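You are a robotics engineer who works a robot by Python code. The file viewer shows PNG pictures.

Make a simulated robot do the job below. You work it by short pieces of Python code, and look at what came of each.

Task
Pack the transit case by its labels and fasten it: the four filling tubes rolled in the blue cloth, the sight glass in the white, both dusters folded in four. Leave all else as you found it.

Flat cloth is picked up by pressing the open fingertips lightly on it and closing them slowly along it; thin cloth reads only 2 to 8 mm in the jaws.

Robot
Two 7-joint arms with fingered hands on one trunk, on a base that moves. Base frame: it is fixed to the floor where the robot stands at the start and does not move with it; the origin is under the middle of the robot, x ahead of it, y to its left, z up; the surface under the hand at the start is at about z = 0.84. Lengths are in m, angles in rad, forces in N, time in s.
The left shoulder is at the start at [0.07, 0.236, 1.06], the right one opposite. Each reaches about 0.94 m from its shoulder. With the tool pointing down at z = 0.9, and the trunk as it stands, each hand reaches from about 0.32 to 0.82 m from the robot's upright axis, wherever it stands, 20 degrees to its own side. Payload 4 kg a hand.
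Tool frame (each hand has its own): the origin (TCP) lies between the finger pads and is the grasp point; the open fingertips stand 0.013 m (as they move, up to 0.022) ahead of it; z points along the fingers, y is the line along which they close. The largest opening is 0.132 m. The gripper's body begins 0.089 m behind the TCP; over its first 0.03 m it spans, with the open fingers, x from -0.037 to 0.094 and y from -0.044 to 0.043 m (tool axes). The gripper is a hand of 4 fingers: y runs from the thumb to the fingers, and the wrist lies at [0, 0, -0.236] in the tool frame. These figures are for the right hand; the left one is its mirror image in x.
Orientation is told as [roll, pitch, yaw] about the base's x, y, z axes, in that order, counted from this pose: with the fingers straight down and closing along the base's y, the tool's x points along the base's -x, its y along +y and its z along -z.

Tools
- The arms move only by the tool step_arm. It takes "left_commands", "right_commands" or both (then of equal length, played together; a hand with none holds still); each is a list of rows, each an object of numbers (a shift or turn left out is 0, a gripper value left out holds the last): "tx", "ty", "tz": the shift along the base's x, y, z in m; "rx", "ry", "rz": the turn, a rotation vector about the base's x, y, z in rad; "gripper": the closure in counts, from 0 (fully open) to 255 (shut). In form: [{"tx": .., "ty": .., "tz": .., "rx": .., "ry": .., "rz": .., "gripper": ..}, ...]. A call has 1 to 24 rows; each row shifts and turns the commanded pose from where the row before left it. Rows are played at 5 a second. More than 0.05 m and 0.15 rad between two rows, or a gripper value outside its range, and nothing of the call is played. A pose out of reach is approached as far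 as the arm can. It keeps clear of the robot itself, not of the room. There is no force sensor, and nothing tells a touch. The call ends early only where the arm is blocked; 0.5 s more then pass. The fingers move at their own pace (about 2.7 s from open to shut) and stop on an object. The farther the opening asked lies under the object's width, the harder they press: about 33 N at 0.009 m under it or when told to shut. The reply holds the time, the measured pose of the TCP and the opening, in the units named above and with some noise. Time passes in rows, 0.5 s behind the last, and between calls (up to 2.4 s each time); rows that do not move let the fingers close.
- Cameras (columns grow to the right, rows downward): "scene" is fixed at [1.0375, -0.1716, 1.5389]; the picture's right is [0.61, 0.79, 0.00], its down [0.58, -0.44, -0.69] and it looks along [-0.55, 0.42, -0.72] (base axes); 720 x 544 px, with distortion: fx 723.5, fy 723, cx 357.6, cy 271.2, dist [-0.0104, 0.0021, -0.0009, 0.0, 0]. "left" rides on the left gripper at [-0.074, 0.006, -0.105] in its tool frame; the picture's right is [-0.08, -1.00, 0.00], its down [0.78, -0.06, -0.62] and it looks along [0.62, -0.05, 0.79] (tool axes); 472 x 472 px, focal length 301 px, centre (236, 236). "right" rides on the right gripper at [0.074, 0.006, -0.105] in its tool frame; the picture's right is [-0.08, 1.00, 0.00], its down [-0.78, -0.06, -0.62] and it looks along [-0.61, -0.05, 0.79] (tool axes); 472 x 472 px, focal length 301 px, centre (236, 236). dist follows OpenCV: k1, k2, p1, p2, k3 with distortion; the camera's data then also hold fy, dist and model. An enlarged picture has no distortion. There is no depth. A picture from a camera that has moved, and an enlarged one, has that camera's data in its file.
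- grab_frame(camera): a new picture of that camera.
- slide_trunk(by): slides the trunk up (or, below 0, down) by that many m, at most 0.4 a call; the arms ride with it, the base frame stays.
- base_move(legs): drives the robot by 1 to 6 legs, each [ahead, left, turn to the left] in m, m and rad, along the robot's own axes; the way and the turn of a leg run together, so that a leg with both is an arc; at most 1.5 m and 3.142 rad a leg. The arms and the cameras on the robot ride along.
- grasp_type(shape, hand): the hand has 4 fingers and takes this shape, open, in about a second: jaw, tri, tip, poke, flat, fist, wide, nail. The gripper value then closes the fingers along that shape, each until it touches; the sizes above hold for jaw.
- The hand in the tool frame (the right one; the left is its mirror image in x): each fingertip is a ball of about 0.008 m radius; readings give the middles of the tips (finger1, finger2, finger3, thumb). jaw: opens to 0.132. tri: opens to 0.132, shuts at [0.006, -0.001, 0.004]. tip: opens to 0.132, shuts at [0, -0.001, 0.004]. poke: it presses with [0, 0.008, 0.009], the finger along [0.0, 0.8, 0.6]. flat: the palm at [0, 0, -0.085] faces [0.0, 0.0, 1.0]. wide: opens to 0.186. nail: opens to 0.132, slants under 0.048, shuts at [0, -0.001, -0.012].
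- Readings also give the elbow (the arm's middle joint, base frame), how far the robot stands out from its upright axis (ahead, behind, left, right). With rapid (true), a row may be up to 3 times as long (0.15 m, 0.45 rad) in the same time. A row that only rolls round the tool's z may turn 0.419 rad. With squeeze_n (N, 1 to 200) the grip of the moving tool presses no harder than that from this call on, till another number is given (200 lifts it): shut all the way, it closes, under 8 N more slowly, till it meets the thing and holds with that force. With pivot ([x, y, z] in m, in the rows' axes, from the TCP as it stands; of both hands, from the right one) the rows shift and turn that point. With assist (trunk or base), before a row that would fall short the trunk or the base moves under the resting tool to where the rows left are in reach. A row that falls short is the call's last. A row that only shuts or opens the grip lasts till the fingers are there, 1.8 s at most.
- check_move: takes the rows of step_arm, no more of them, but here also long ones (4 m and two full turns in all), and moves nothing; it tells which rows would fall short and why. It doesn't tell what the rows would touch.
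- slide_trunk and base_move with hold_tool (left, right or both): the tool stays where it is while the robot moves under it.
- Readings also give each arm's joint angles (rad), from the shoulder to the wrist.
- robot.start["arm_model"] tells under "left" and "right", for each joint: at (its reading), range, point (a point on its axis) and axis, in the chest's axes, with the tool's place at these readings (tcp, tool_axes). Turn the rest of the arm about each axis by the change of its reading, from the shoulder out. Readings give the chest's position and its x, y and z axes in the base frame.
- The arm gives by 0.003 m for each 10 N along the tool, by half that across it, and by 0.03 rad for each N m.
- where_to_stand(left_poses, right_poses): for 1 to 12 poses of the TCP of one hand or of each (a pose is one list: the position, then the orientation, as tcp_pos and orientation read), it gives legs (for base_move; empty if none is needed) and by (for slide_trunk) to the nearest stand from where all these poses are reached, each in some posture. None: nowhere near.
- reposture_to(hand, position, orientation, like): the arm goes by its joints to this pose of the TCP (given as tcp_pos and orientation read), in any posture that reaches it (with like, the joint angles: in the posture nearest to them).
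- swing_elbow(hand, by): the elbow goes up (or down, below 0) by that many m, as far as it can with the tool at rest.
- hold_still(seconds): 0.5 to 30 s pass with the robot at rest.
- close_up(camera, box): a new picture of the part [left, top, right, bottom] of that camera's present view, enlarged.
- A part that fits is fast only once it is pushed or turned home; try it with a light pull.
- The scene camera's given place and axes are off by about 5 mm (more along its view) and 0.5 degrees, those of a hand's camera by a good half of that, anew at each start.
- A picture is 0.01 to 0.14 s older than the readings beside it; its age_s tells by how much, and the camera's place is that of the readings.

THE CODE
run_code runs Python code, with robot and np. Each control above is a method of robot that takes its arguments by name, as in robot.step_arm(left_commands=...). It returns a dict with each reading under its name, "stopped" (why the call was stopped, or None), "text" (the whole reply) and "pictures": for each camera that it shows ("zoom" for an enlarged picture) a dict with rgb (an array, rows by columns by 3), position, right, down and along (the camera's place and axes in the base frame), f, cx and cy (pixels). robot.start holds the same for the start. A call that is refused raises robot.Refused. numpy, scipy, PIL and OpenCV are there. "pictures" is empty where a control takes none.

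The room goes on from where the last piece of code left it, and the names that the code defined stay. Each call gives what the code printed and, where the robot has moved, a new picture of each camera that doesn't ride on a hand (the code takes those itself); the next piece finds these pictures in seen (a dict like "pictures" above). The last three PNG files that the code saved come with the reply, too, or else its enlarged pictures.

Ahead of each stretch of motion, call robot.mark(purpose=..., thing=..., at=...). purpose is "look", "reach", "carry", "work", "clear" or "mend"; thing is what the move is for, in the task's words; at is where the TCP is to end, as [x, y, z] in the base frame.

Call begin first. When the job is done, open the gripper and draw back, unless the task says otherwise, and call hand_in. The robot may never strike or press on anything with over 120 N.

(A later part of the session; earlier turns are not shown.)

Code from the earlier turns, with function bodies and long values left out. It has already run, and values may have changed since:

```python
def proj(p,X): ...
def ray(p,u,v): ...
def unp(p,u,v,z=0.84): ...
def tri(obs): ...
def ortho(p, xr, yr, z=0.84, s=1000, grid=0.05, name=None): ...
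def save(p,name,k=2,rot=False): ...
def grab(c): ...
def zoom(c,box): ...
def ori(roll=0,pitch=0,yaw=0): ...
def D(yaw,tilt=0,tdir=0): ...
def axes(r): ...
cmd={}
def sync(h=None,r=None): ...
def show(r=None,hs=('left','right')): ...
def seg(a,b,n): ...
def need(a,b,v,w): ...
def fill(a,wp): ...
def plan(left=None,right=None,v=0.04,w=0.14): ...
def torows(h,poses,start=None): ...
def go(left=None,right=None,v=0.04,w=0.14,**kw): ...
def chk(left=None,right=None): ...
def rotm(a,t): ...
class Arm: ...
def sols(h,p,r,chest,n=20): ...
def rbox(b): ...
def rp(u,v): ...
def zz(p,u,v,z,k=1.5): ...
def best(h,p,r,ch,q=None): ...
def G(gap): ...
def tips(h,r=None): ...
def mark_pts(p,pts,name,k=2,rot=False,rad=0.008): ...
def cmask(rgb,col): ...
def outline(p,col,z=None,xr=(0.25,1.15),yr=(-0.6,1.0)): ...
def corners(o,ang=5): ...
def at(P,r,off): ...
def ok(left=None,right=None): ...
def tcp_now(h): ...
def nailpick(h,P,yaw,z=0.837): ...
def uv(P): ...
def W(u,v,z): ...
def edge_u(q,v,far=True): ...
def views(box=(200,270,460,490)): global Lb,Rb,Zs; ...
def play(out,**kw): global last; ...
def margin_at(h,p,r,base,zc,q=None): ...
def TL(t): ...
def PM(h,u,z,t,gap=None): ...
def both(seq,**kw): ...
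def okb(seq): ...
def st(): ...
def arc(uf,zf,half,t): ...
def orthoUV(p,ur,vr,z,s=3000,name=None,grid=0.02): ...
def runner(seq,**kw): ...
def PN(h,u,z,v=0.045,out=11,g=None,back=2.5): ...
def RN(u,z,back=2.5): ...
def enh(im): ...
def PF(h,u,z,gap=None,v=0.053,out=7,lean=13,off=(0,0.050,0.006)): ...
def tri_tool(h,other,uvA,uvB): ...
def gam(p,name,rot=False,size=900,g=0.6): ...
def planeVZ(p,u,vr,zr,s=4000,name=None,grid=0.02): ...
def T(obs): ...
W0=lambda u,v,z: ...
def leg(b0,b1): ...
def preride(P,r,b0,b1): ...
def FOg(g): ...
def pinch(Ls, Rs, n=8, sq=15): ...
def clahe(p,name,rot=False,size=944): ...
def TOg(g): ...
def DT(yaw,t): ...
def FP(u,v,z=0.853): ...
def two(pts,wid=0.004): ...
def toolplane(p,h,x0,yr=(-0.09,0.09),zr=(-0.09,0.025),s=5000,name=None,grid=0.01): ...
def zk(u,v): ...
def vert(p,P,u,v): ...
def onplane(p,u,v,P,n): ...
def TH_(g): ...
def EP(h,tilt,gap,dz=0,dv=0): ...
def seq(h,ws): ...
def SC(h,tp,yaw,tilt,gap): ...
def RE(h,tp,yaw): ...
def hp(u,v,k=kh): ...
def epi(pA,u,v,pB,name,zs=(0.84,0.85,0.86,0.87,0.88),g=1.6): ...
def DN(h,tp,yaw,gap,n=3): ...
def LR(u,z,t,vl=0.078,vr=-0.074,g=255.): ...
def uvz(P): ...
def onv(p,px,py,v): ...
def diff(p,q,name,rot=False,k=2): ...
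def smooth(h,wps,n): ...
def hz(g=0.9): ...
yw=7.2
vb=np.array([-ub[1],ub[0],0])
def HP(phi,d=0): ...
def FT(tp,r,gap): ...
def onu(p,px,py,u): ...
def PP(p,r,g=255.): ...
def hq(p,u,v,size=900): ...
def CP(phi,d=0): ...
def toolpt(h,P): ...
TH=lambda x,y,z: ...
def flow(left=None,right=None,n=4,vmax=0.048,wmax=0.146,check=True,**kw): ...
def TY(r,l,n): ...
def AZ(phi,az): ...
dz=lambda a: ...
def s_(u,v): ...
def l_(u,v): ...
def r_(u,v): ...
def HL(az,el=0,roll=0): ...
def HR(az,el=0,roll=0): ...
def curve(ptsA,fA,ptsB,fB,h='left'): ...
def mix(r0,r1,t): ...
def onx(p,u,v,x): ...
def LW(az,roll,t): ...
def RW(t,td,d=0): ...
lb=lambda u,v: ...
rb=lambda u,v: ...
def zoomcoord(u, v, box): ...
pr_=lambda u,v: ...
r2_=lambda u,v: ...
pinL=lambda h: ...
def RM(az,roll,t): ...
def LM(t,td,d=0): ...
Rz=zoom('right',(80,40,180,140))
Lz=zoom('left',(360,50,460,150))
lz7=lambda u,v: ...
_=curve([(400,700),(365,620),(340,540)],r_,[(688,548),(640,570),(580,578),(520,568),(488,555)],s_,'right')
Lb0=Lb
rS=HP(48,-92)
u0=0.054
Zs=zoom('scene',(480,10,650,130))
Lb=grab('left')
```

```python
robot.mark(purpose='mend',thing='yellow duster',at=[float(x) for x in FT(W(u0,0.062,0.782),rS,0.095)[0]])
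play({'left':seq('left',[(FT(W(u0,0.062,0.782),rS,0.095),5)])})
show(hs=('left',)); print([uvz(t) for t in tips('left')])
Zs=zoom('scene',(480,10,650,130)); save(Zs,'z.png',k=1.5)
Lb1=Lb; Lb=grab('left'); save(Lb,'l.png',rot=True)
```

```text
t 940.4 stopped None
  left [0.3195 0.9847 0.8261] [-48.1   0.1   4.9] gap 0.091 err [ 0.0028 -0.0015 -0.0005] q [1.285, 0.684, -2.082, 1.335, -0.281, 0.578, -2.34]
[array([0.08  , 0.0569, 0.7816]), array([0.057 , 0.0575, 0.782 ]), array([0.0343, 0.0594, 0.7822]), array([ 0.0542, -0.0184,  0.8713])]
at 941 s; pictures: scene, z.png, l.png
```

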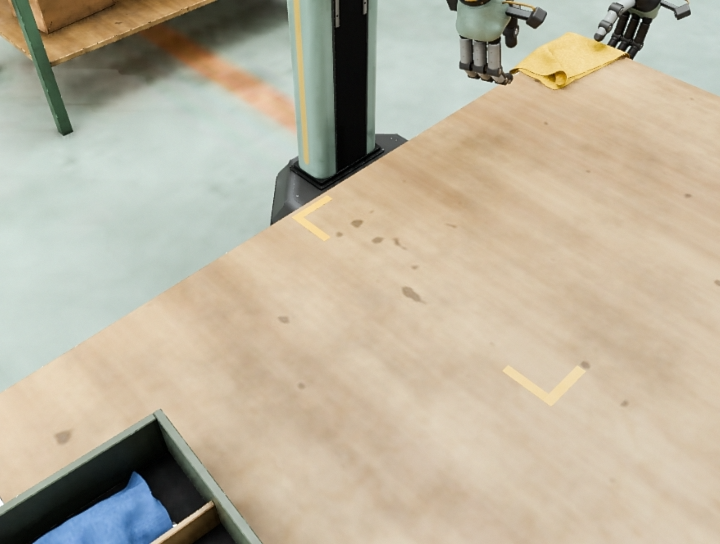

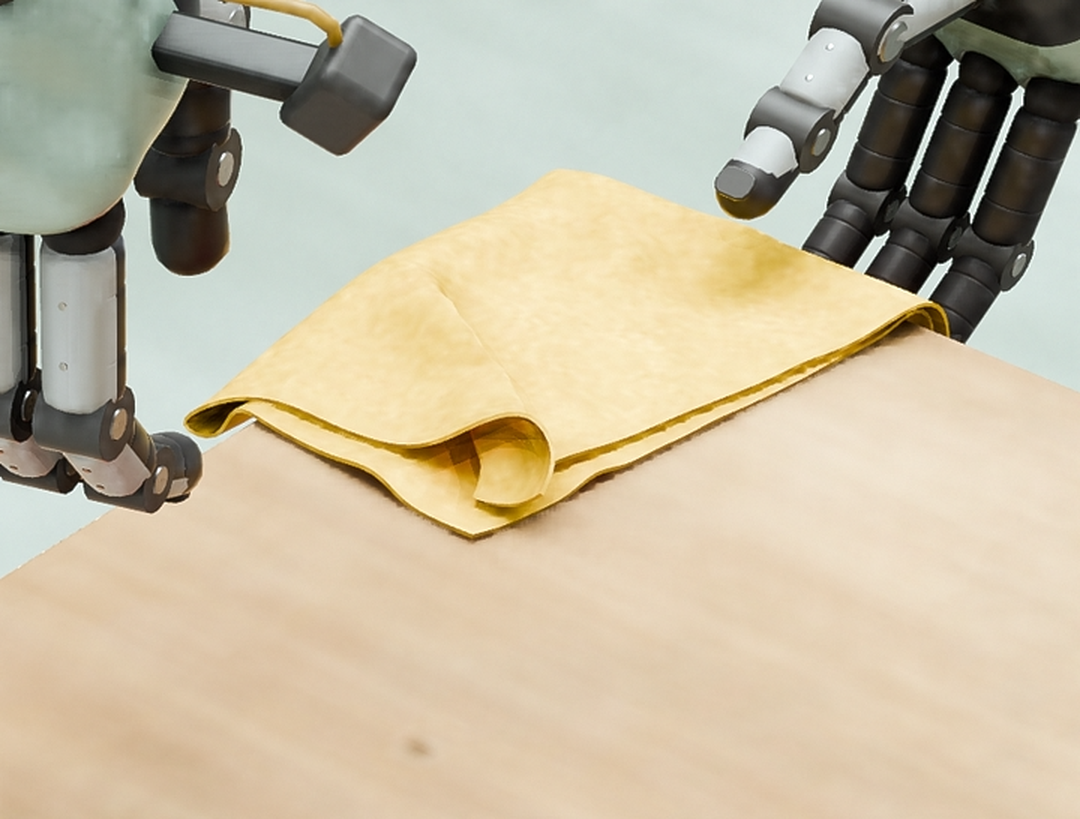

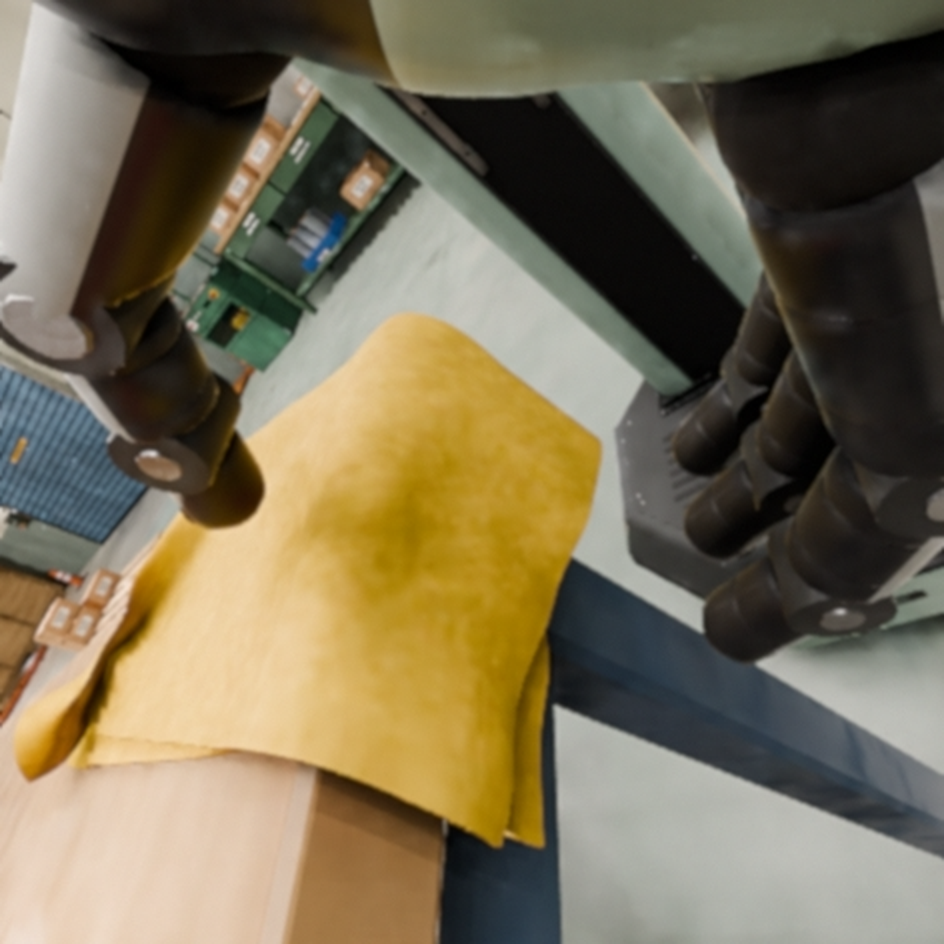

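```python
l0=lambda u,v:(Lb0,)+rp(u,v)
T([l0(423,923),lb(500,847)]);T([l0(473,917),lb(543,847)]);T([l0(549,537),lb(600,441)]);T([l0(495,705),lb(549,628)])
print('table edge',T([l0(303,886),lb(316,768)]))
for z in (0.81,0.80,0.79): print(z,'top corner',uvz(unp(Lb,*rp(500,847),z)),'low corner',uvz(unp(Lb,*rp(543,847),z)),'mid',uvz(unp(Lb,*rp(549,628),z)),'spine end',uvz(unp(Lb,*rp(600,441),z)))
print(uvz(unp(Lb,*rp(442,822),0.806)),uvz(unp(Lb,*rp(316,768),0.836)))
```

```text
[0.378  1.0009 0.821 ] [0.1155 0.0355] [0.0025 0.0025]
[0.3765 0.9898 0.7986] [0.1126 0.0246] [0.0013 0.0013]
[0.2551 0.971  0.7661] [-0.0102  0.0213] [0.0036 0.0036]
[0.3202 0.959  0.7715] [0.0529 0.0012] [0.0034 0.0034]
[0.374  0.9896 0.846 ] [0.1101 0.0247] [0.0011 0.0011]
table edge [0.374  0.9896 0.846 ]
0.81 top corner [0.1151 0.027  0.81  ] low corner [0.1157 0.0365 0.81  ] mid [0.0805 0.039  0.81  ] spine end [0.0428 0.055  0.81  ]
0.8 top corner [0.1131 0.0167 0.8   ] low corner [0.1138 0.0273 0.8   ] mid [0.0741 0.0302 0.8   ] spine end [0.0318 0.0481 0.8   ]
0.79 top corner [0.1111 0.0063 0.79  ] low corner [0.1119 0.0182 0.79  ] mid [0.0678 0.0214 0.79  ] spine end [0.0207 0.0413 0.79  ]
[0.1091 0.0066 0.806 ] [0.1058 0.0084 0.836 ]
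at 941 s; pictures: none, as the robot has not moved
```

```python
l1=lambda u,v:(Lb1,)+rp(u,v)
print('leg/apron joint'); T([l0(510,757),lb(555,706)]); T([l0(510,757),l1(484,699)]); T([l1(484,699),lb(555,706)])
for z in (0.76,0.75,0.74): print(z,uvz(unp(Lb,*rp(555,706),z)),uvz(unp(Lb,*rp(560,940),z)))
Lz=zoom('left',(130,20,290,180)); gam(Lz,'l.png',rot=True,size=944,g=0.6)
```

```text
leg/apron joint
[0.3302 0.9305 0.7352] [ 0.0592 -0.0284] [0.0027 0.0027]
[0.3281 0.9228 0.7316] [ 0.0562 -0.0358] [0.0003 0.0003]
[0.3414 0.9611 0.7649] [0.0742 0.0006] [0.0007 0.0007]
0.76 [ 0.0726 -0.0038  0.76  ] [ 0.1245 -0.0046  0.76  ]
0.75 [ 0.0682 -0.0125  0.75  ] [ 0.124  -0.0134  0.75  ]
0.74 [ 0.0637 -0.0213  0.74  ] [ 0.1234 -0.0222  0.74  ]
at 942 s; pictures: l.png
```

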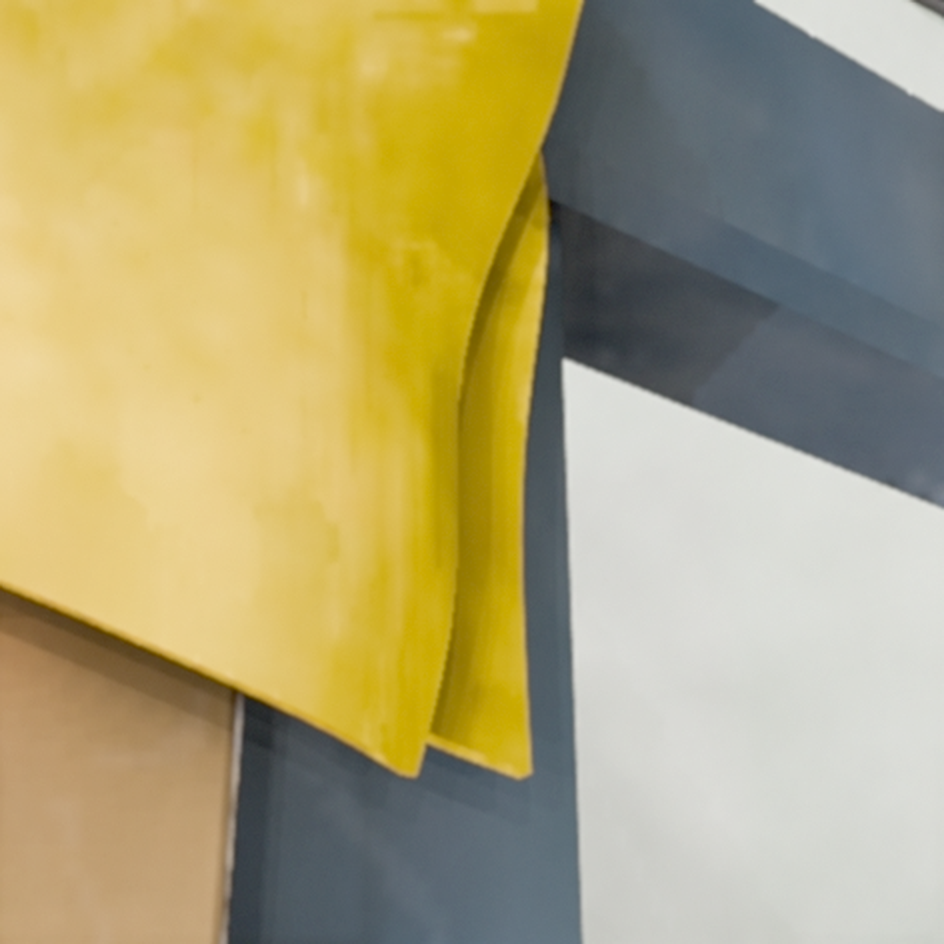

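```python
r6=HP(60,-90); r5=HP(55,-88); rS=HP(50,-86); u0=0.056
wl=[FT(W(u0,0.045,0.770),r6,0.095),FT(W(u0,0.008,0.770),r6,0.095)]
wl2=[FT(W(u0,0.010,0.783),r6,0.088),FT(W(u0,0.027,0.797),r6,0.075),FT(W(u0,0.038,0.818),r5,0.055),FT(W(u0,0.036,0.829),rS,0.042)]
print(ok(wl+wl2,None))
robot.mark(purpose='reach',thing='yellow duster',at=[float(x) for x in W(u0,0.03,0.845)])
flow(wl,None,n=6)
print([uvz(t) for t in tips('left')])
Zs=zoom('scene',(480,10,650,130))
Lb=grab('left'); save(Lb,'l.png',rot=True)
```

```text
True
[array([0.0795, 0.0068, 0.7682]), array([0.0563, 0.0068, 0.7692]), array([0.0328, 0.0086, 0.7687]), array([ 0.0558, -0.0473,  0.8686])]
at 943 s; pictures: scene, l.png
```

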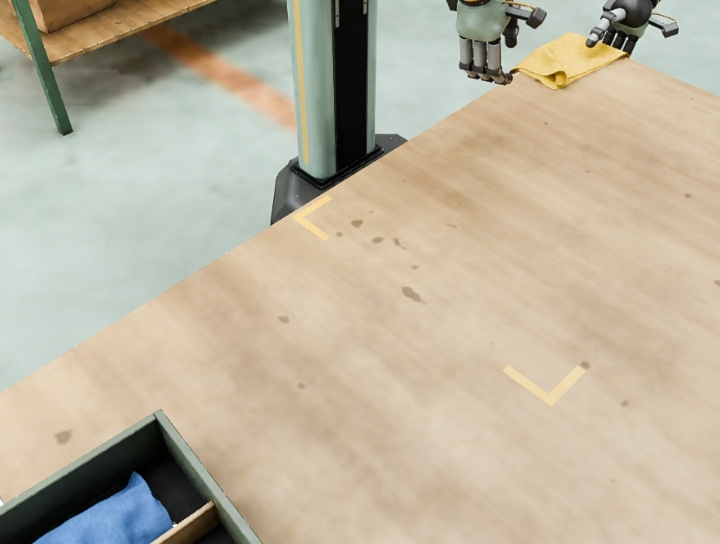

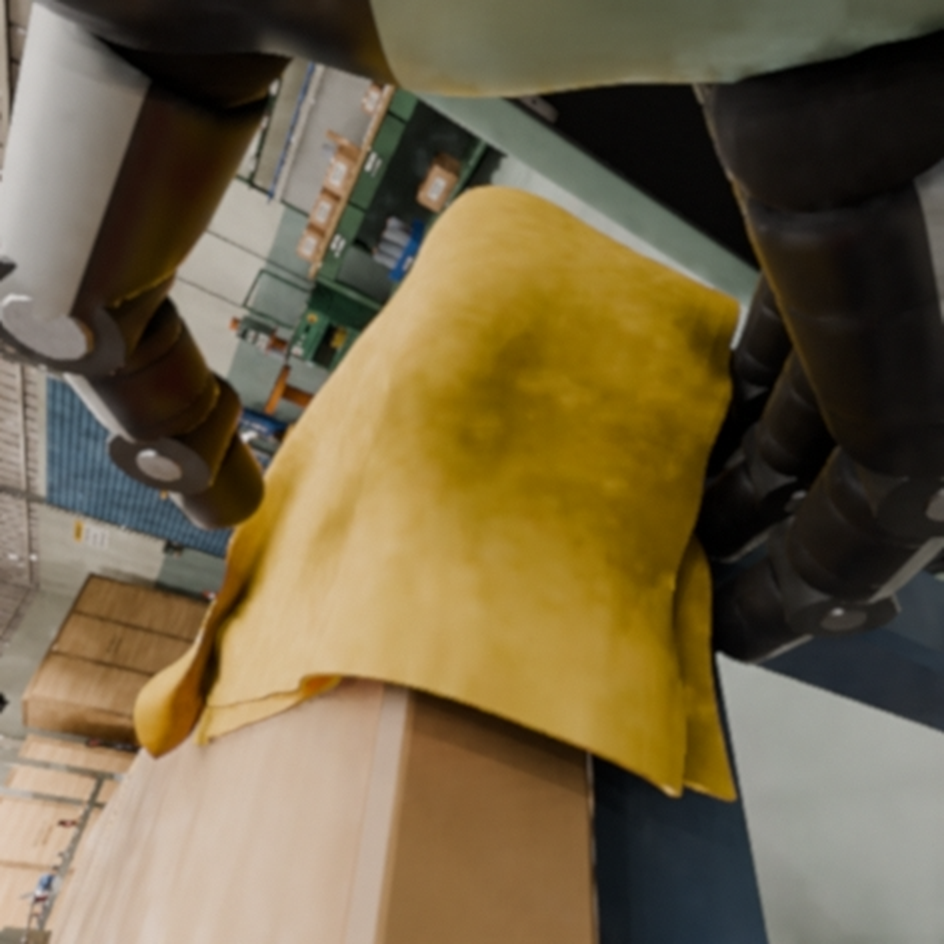

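```python
for z in (0.81,0.80,0.79): print(z,'top corner',uvz(unp(Lb,*rp(678,797),z)),'low corner',uvz(unp(Lb,*rp(736,800),z)),'mid',uvz(unp(Lb,*rp(697,530),z)),'spine end',uvz(unp(Lb,*rp(739,303),z)))
flow(wl2,None,n=12)
print([uvz(t) for t in tips('left')])
Zs=zoom('scene',(540,10,690,120)); save(Zs,'z.png',k=1.5)
Lb=grab('left'); save(Lb,'l.png',rot=True)
```

```text
0.81 top corner [0.1167 0.026  0.81  ] low corner [0.1179 0.0337 0.81  ] mid [0.0859 0.0351 0.81  ] spine end [0.0535 0.0499 0.81  ]
0.8 top corner [0.114  0.0164 0.8   ] low corner [0.1154 0.0255 0.8   ] mid [0.0778 0.0271 0.8   ] spine end [0.0396 0.0446 0.8   ]
0.79 top corner [0.1114 0.0068 0.79  ] low corner [0.113  0.0173 0.79  ] mid [0.0697 0.0191 0.79  ] spine end [0.0258 0.0392 0.79  ]
[array([0.0788, 0.0378, 0.8312]), array([0.0557, 0.0361, 0.8286]), array([0.0333, 0.0348, 0.8297]), array([0.0579, 0.0021, 0.8747])]
at 946 s; pictures: scene, z.png, l.png
```

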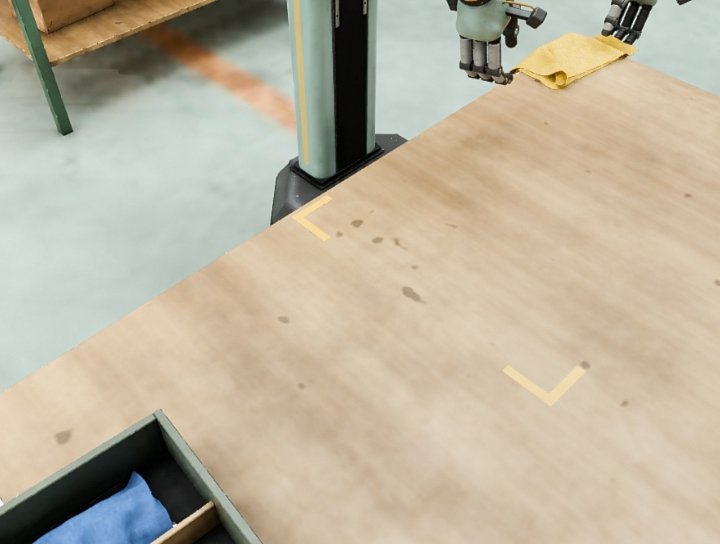

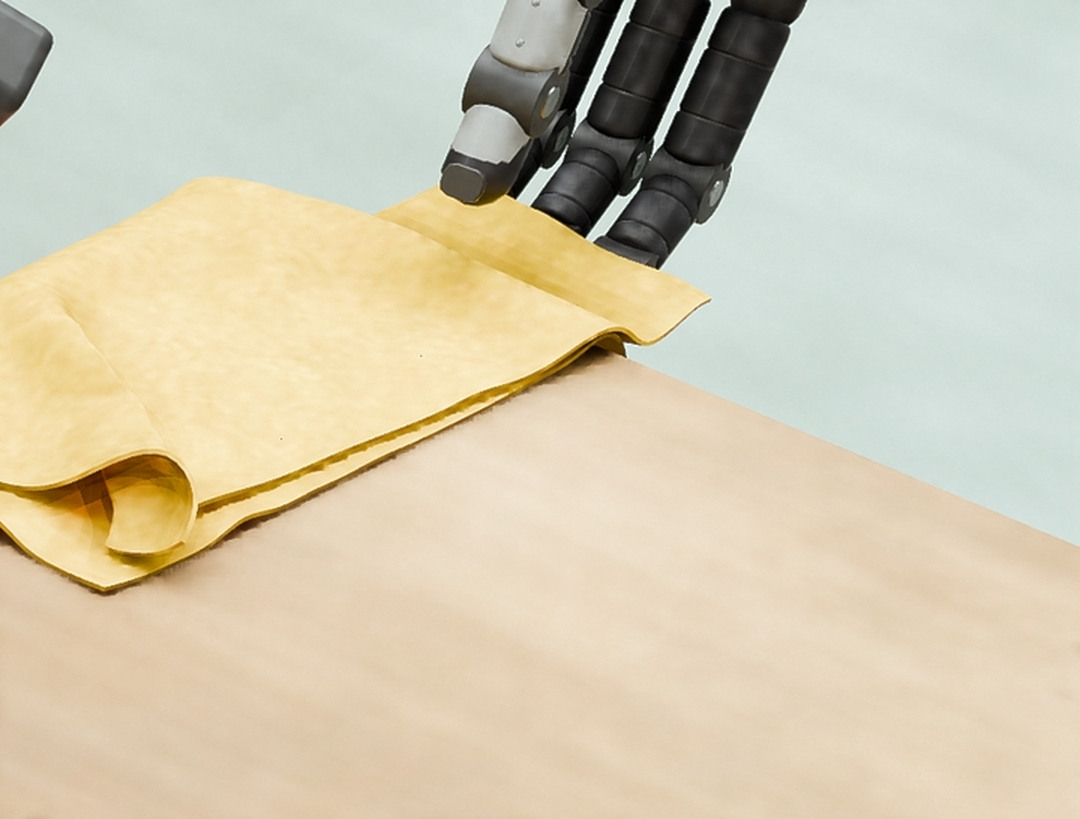

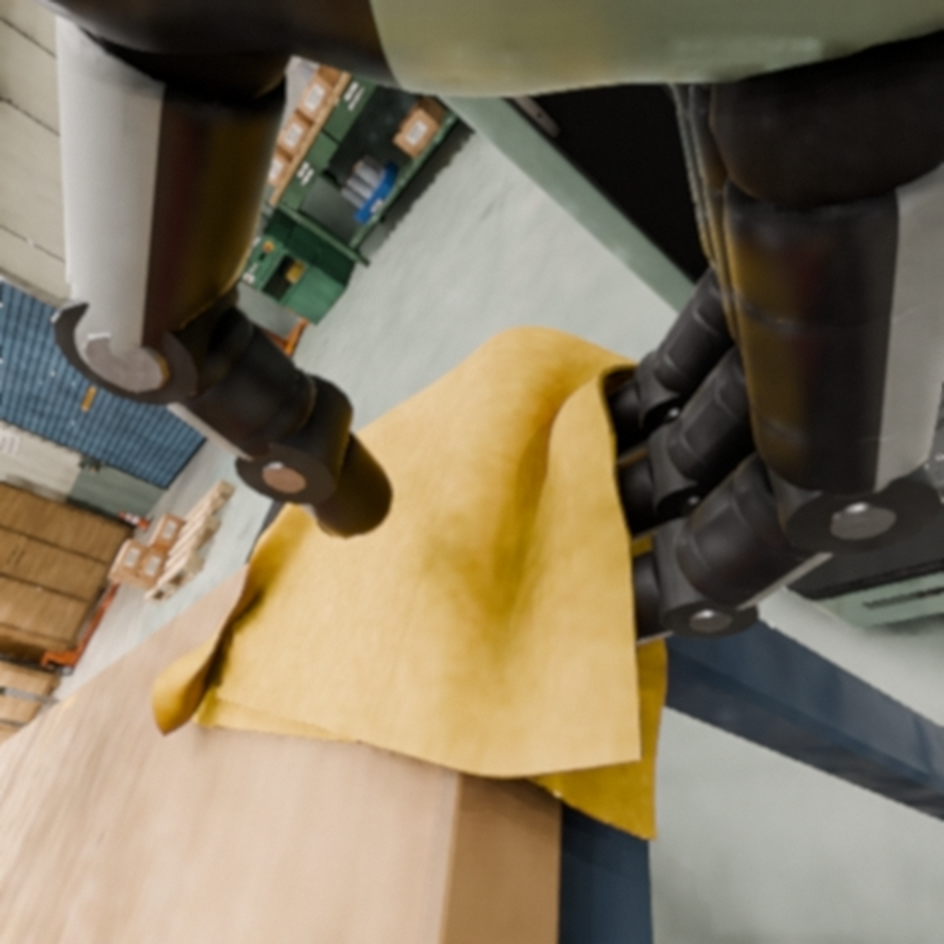

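```python
robot.mark(purpose='mend',thing='yellow duster',at=[float(x) for x in W(u0,0.02,0.845)])
r7=HP(64,-90)
wl=[FT(W(u0,0.045,0.80),r6,0.075),FT(W(u0,0.035,0.768),r7,0.092),FT(W(u0,-0.003,0.768),r7,0.092),FT(W(u0,-0.002,0.786),r7,0.08)]
print(ok(wl,None))
flow(wl,None,n=12)
print([uvz(t) for t in tips('left')]); show(hs=('left',))
Zs=zoom('scene',(540,10,690,120)); save(Zs,'z.png',k=1.5)
Lb=grab('left'); gam(Lb,'l.png',rot=True,size=944,g=0.6)
```

```text
True
[array([0.0813, 0.001 , 0.7837]), array([0.0571, 0.003 , 0.7809]), array([0.0346, 0.002 , 0.7817]), array([ 0.0569, -0.0424,  0.8718])]
t 949.1 stopped None
  left [0.327  0.9427 0.8288] [-63.5   0.1   7.2] gap 0.0845 err [ 0.0012  0.0029 -0.0025] q [1.105, 0.641, -1.97, 1.206, -0.056, 0.747, -2.286]
at 949 s; pictures: scene, z.png, l.png
```

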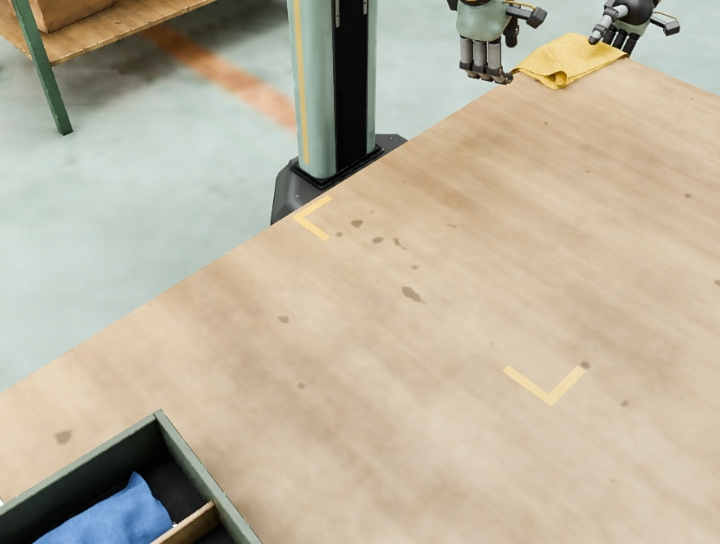

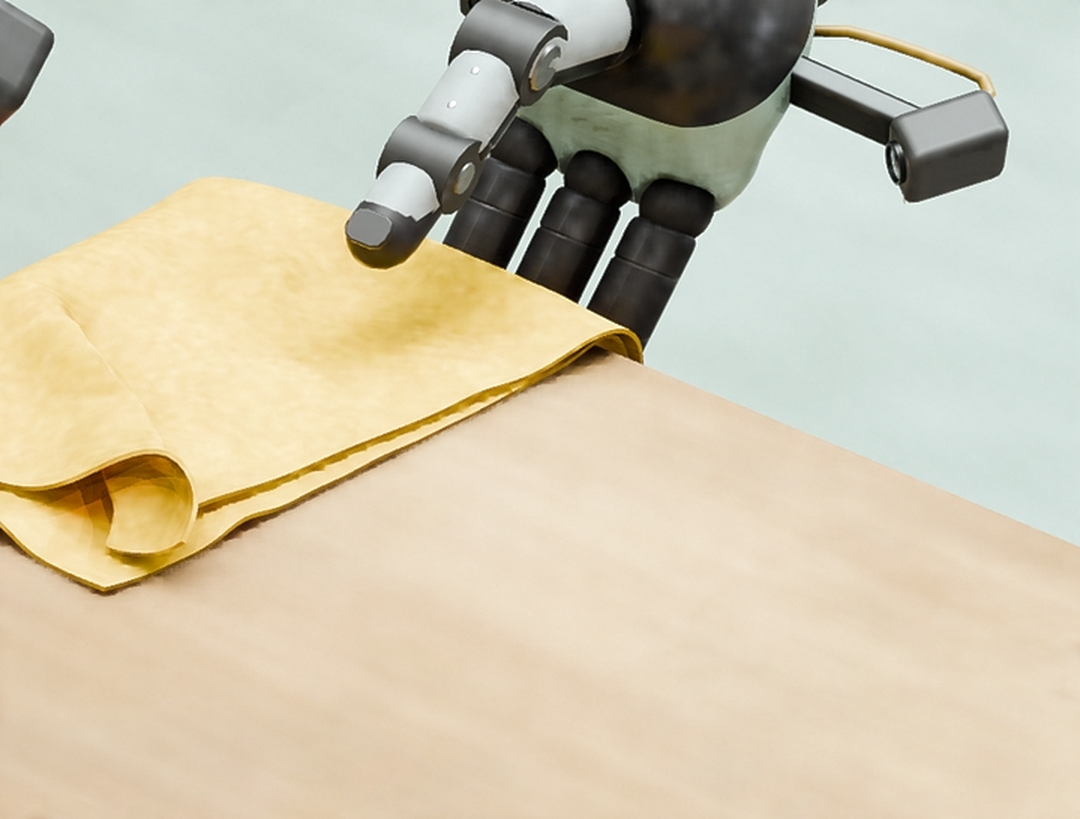

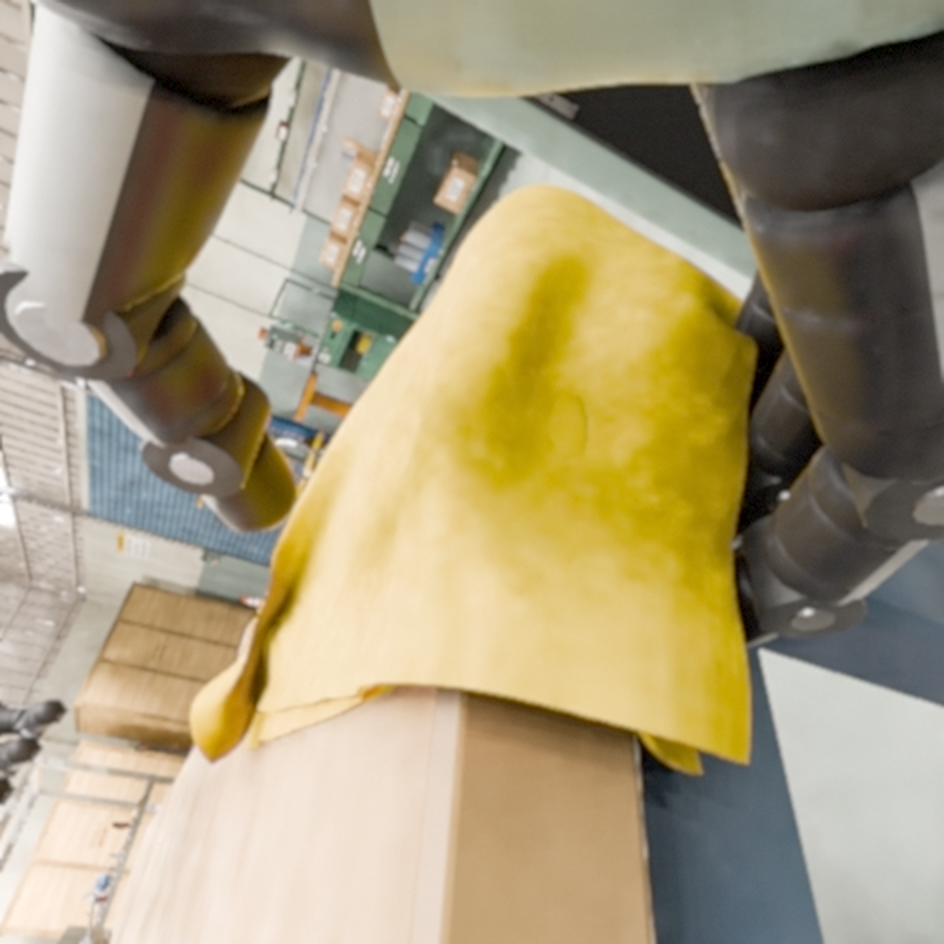

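```python
wl=[FT(W(u0,0.005,0.768),r7,0.095),FT(W(u0,0.05,0.766),r6,0.098),FT(W(u0,0.095,0.80),rS,0.08)]
# right hand comes over the pleat for a close look, camera on the far side
rP=D(180+yw,0,0)
wr=[(W(0.06,-0.28,0.95),mix(cmd['right'][1],rP,0.5),G(0.04)),(W(0.075,-0.21,0.915),rP,G(0.03))]
wr=[wr[0],wr[1],wr[1]]
robot.mark(purpose='mend',thing='yellow duster',at=[float(x) for x in W(0.075,-0.21,0.915)])
print(ok(wl,wr))
flow(wl,wr[:2],n=9)
show()
Zs=zoom('scene',(480,10,650,130)); save(Zs,'z.png',k=1.5)
Rb=grab('right'); save(Rb,'r.png',rot=True); Lb=grab('left'); save(Lb,'l.png',rot=True)
```

```text
True
t 952.1 stopped None
  left [0.317 1.027 0.838] [-50.1   0.   10.8] gap 0.081 err [ 0.0002  0.001  -0.002 ] q [1.293, 0.801, -2.089, 1.393, -0.216, 0.576, -2.295]
  right [0.3703 0.7513 0.9159] [   0.2    0.1 -172.9] gap 0.0323 err [ 0.0017 -0.001   0.0009] q [1.723, 0.349, -2.159, 1.527, -1.038, 0.159, -1.958]
at 952 s; pictures: scene, z.png, r.png, l.png
```

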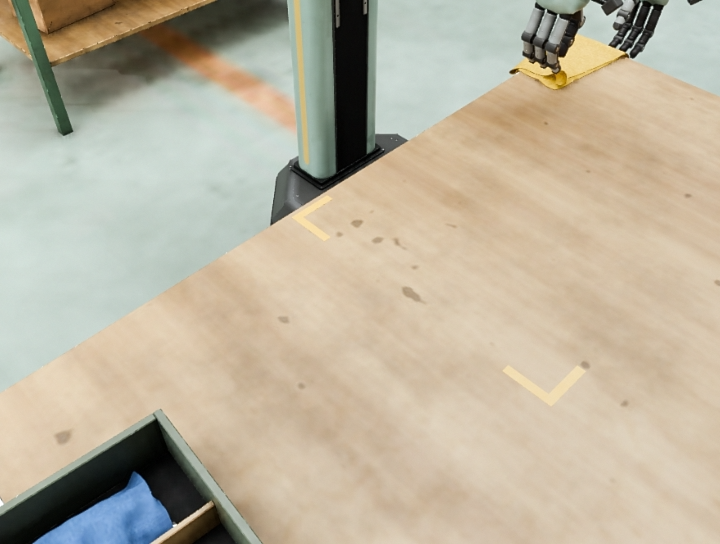

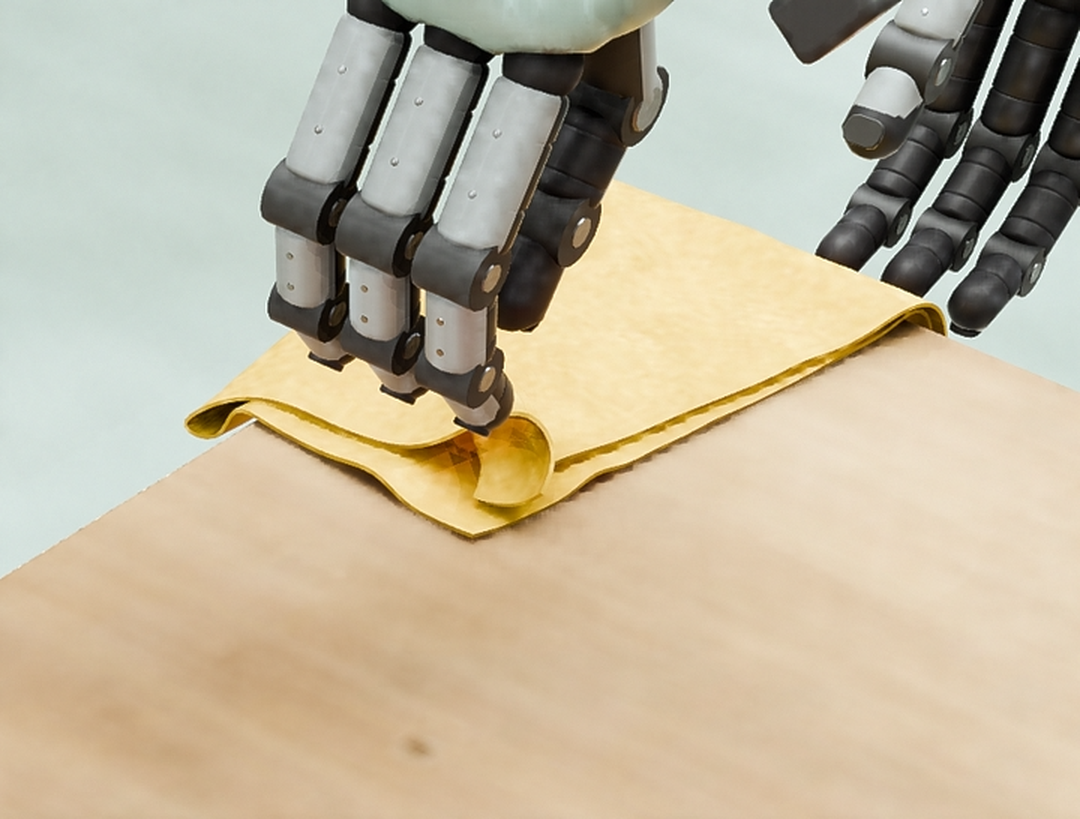

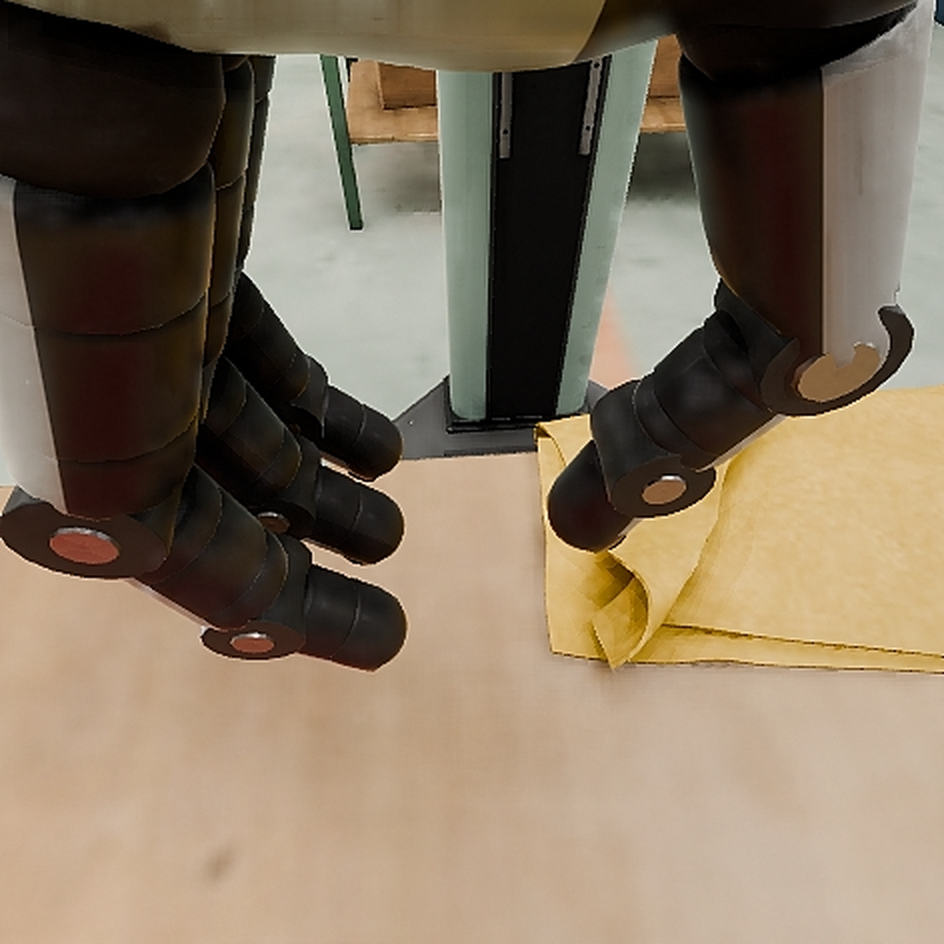

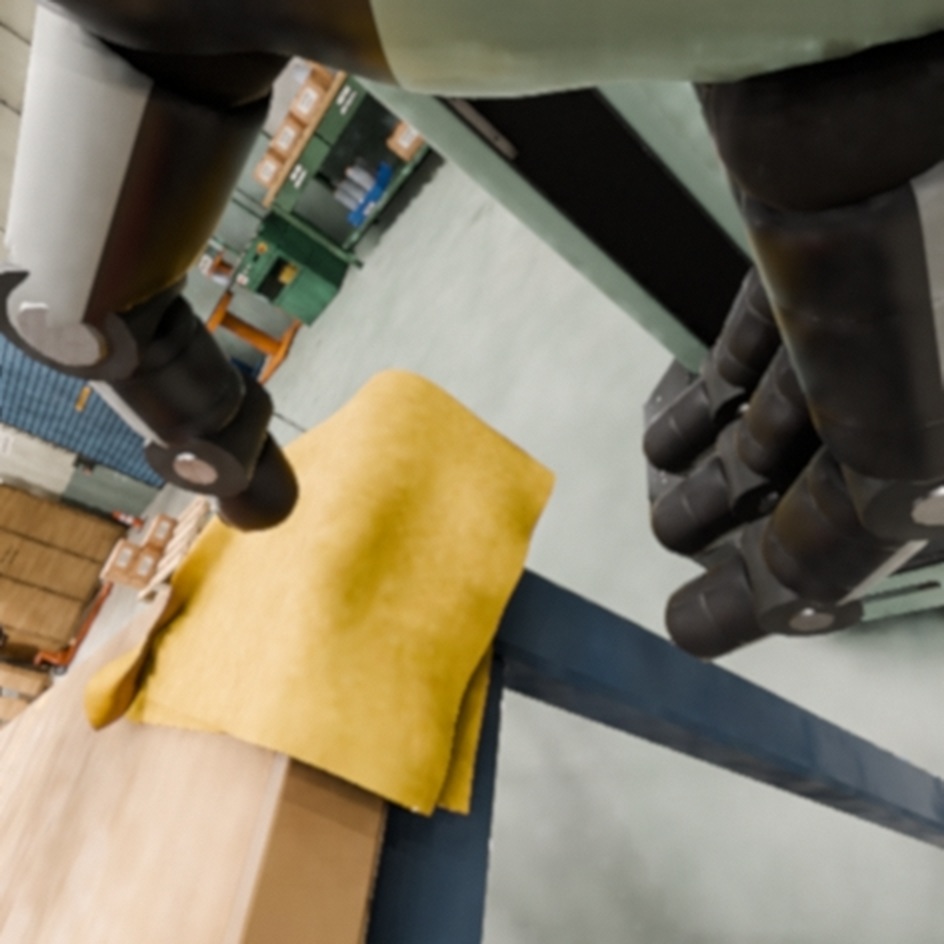

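```python
Zs=zoom('scene',(530,55,590,100)); save(Zs,'z.png',k=1.5)
Rz=zoom('right',(110,125,210,225)); gam(Rz,'r.png',rot=True,size=944,g=1.3)
```

```text
at 952 s; pictures: z.png, r.png
```

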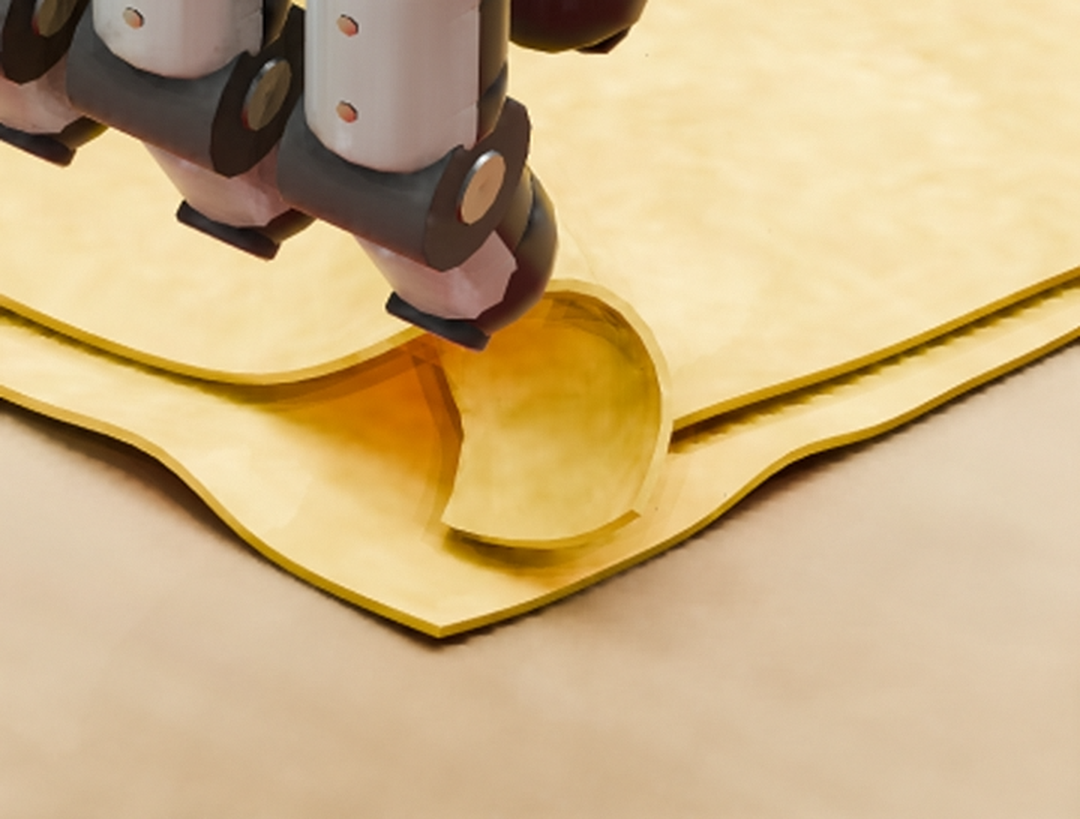

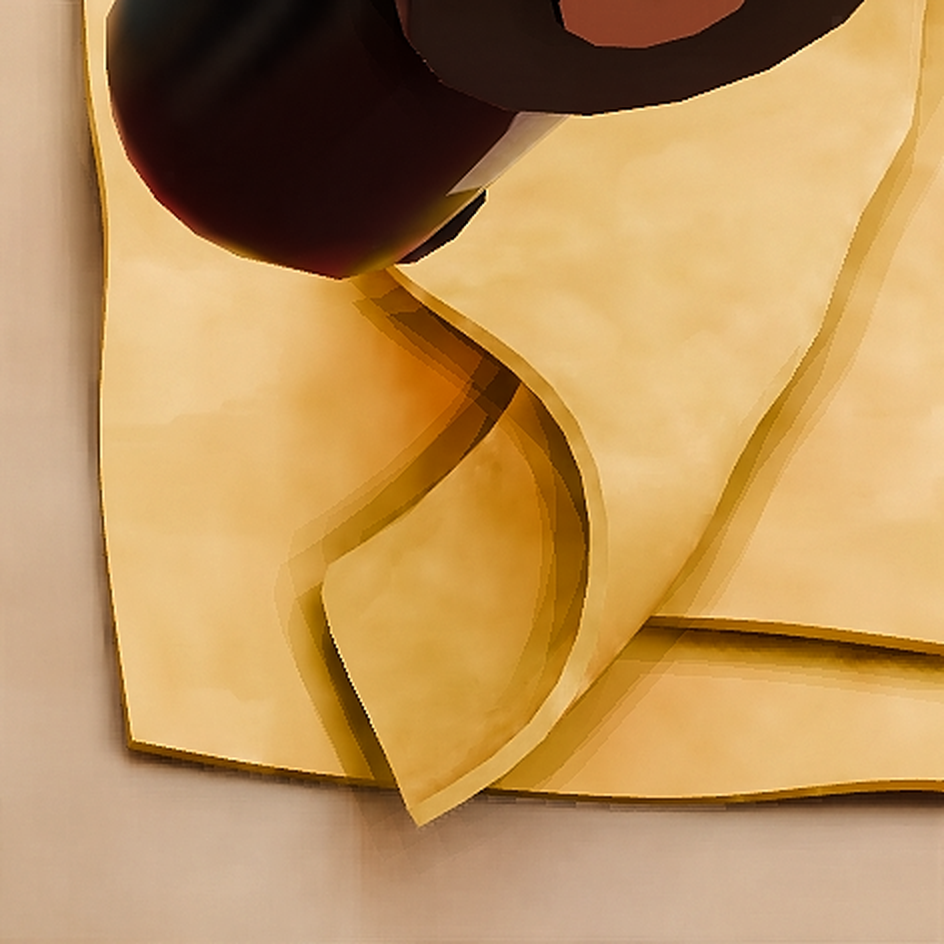

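```python
print('corner'); T([s_(640,516),r_(420,822)]); T([r_(420,822),lb(97,728)])
print('fold'); T([s_(444,522),r_(323,580)]); print('bottom corner'); T([s_(441,632),r_(131,745)])
_=curve([(480,785),(555,720),(590,640),(598,540),(580,440),(530,370),(460,315),(395,268)],r_,[(640,516),(660,470),(668,410),(655,350),(615,300),(560,285),(500,298),(420,330),(340,365),(260,380),(150,362)],s_,'right')
for P in _: print(uvz(P))
print('left silhouette',[uvz(unp(Rz,*rp(*q),0.856)) for q in [(650,618),(720,500),(820,340),(915,120)]])
print('top far edge',uvz(unp(Rz,*rp(650,622),0.845)),uvz(unp(Rz,*rp(940,648),0.845)),uvz(unp(Rz,*rp(940,785),0.841)))
```

```text
corner
[0.3795 0.7899 0.8506] [ 0.0905 -0.174 ] [0.0017 0.0017]
[0.3778 0.7906 0.851 ] [ 0.089  -0.1732] [0.0032 0.0032]
fold
[0.3593 0.7873 0.8407] [ 0.0702 -0.1741] [0.0018 0.0018]
bottom corner
[0.3711 0.774  0.8394] [ 0.0802 -0.1887] [0.0016 0.0016]
(480, 785) [640. 516.] [0.3759 0.7947 0.8471] tool [ 0.0109 -0.0426  0.0686] 0.0014
(555, 720) [640. 516.] [0.3703 0.8016 0.8422] tool [ 0.0061 -0.0501  0.0736] 0.0006
(590, 640) [666. 423.] [0.3699 0.8018 0.8526] tool [ 0.0057 -0.0504  0.0631] 0.0
(598, 540) [651. 345.] [0.3666 0.801  0.8599] tool [ 0.0024 -0.05    0.0559] 0.0
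(580, 440) [609. 298.] [0.3615 0.7999 0.8629] tool [-0.0028 -0.0495  0.0528] 0.0
(530, 370) [557. 286.] [0.3569 0.7974 0.8631] tool [-0.0077 -0.0476  0.0527] 0.0
(460, 315) [483. 305.] [0.351  0.7945 0.8593] tool [-0.0139 -0.0454  0.0565] 0.0
(395, 268) [399. 339.] [0.3439 0.7921 0.8529] tool [-0.0212 -0.0439  0.0628] 0.0
[ 0.0876 -0.1688  0.8471]
[ 0.0828 -0.1613  0.8422]
[ 0.0825 -0.161   0.8526]
[ 0.0791 -0.1614  0.8599]
[ 0.0739 -0.1618  0.8629]
[ 0.0691 -0.1637  0.8631]
[ 0.0629 -0.1659  0.8593]
[ 0.0555 -0.1674  0.8529]
left silhouette [array([ 0.0827, -0.1581,  0.856 ]), array([ 0.0754, -0.1516,  0.856 ]), array([ 0.0648, -0.1418,  0.856 ]), array([ 0.0485, -0.13  ,  0.856 ])]
top far edge [ 0.0785 -0.1542  0.845 ] [ 0.0817 -0.136   0.845 ] [ 0.0892 -0.1372  0.841 ]
at 952 s; pictures: none, as the robot has not moved
```

```python
pk=W(0.0725,-0.160,0.858)
robot.mark(purpose='mend',thing='yellow duster corner',at=[float(x) for x in pk])
flow(None,[(pk+[0,0,0.025]-0.008*vb,rP,G(0.04)),(pk-0.006*vb,rP,G(0.04))],n=7)
print([uvz(t) for t in tips('right')])
play({'right':seq('right',[((pk,rP,254.),6),((pk,rP,254.),1)])},squeeze_n=15)
show(hs=('right',))
Zs=zoom('scene',(510,40,610,110)); save(Zs,'z.png',k=1.5)
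Rz=zoom('right',(130,110,330,310)); gam(Rz,'r.png',rot=True,size=944,g=0.8); Lb=grab('left'); save(Lb,'l.png',rot=True)
```

```text
[array([ 0.0953, -0.1936,  0.8552]), array([ 0.0727, -0.1933,  0.855 ]), array([ 0.0485, -0.1942,  0.8542]), array([ 0.072 , -0.137 ,  0.8571])]
t 955.9 stopped None
  right [0.3595 0.8023 0.8582] [   0.2    0.1 -172.9] gap 0.0 err [-0.0004  0.0007  0.0002] q [1.59, 0.197, -2.164, 1.377, -0.993, 0.12, -1.929]
at 957 s; pictures: scene, z.png, r.png, l.png
```

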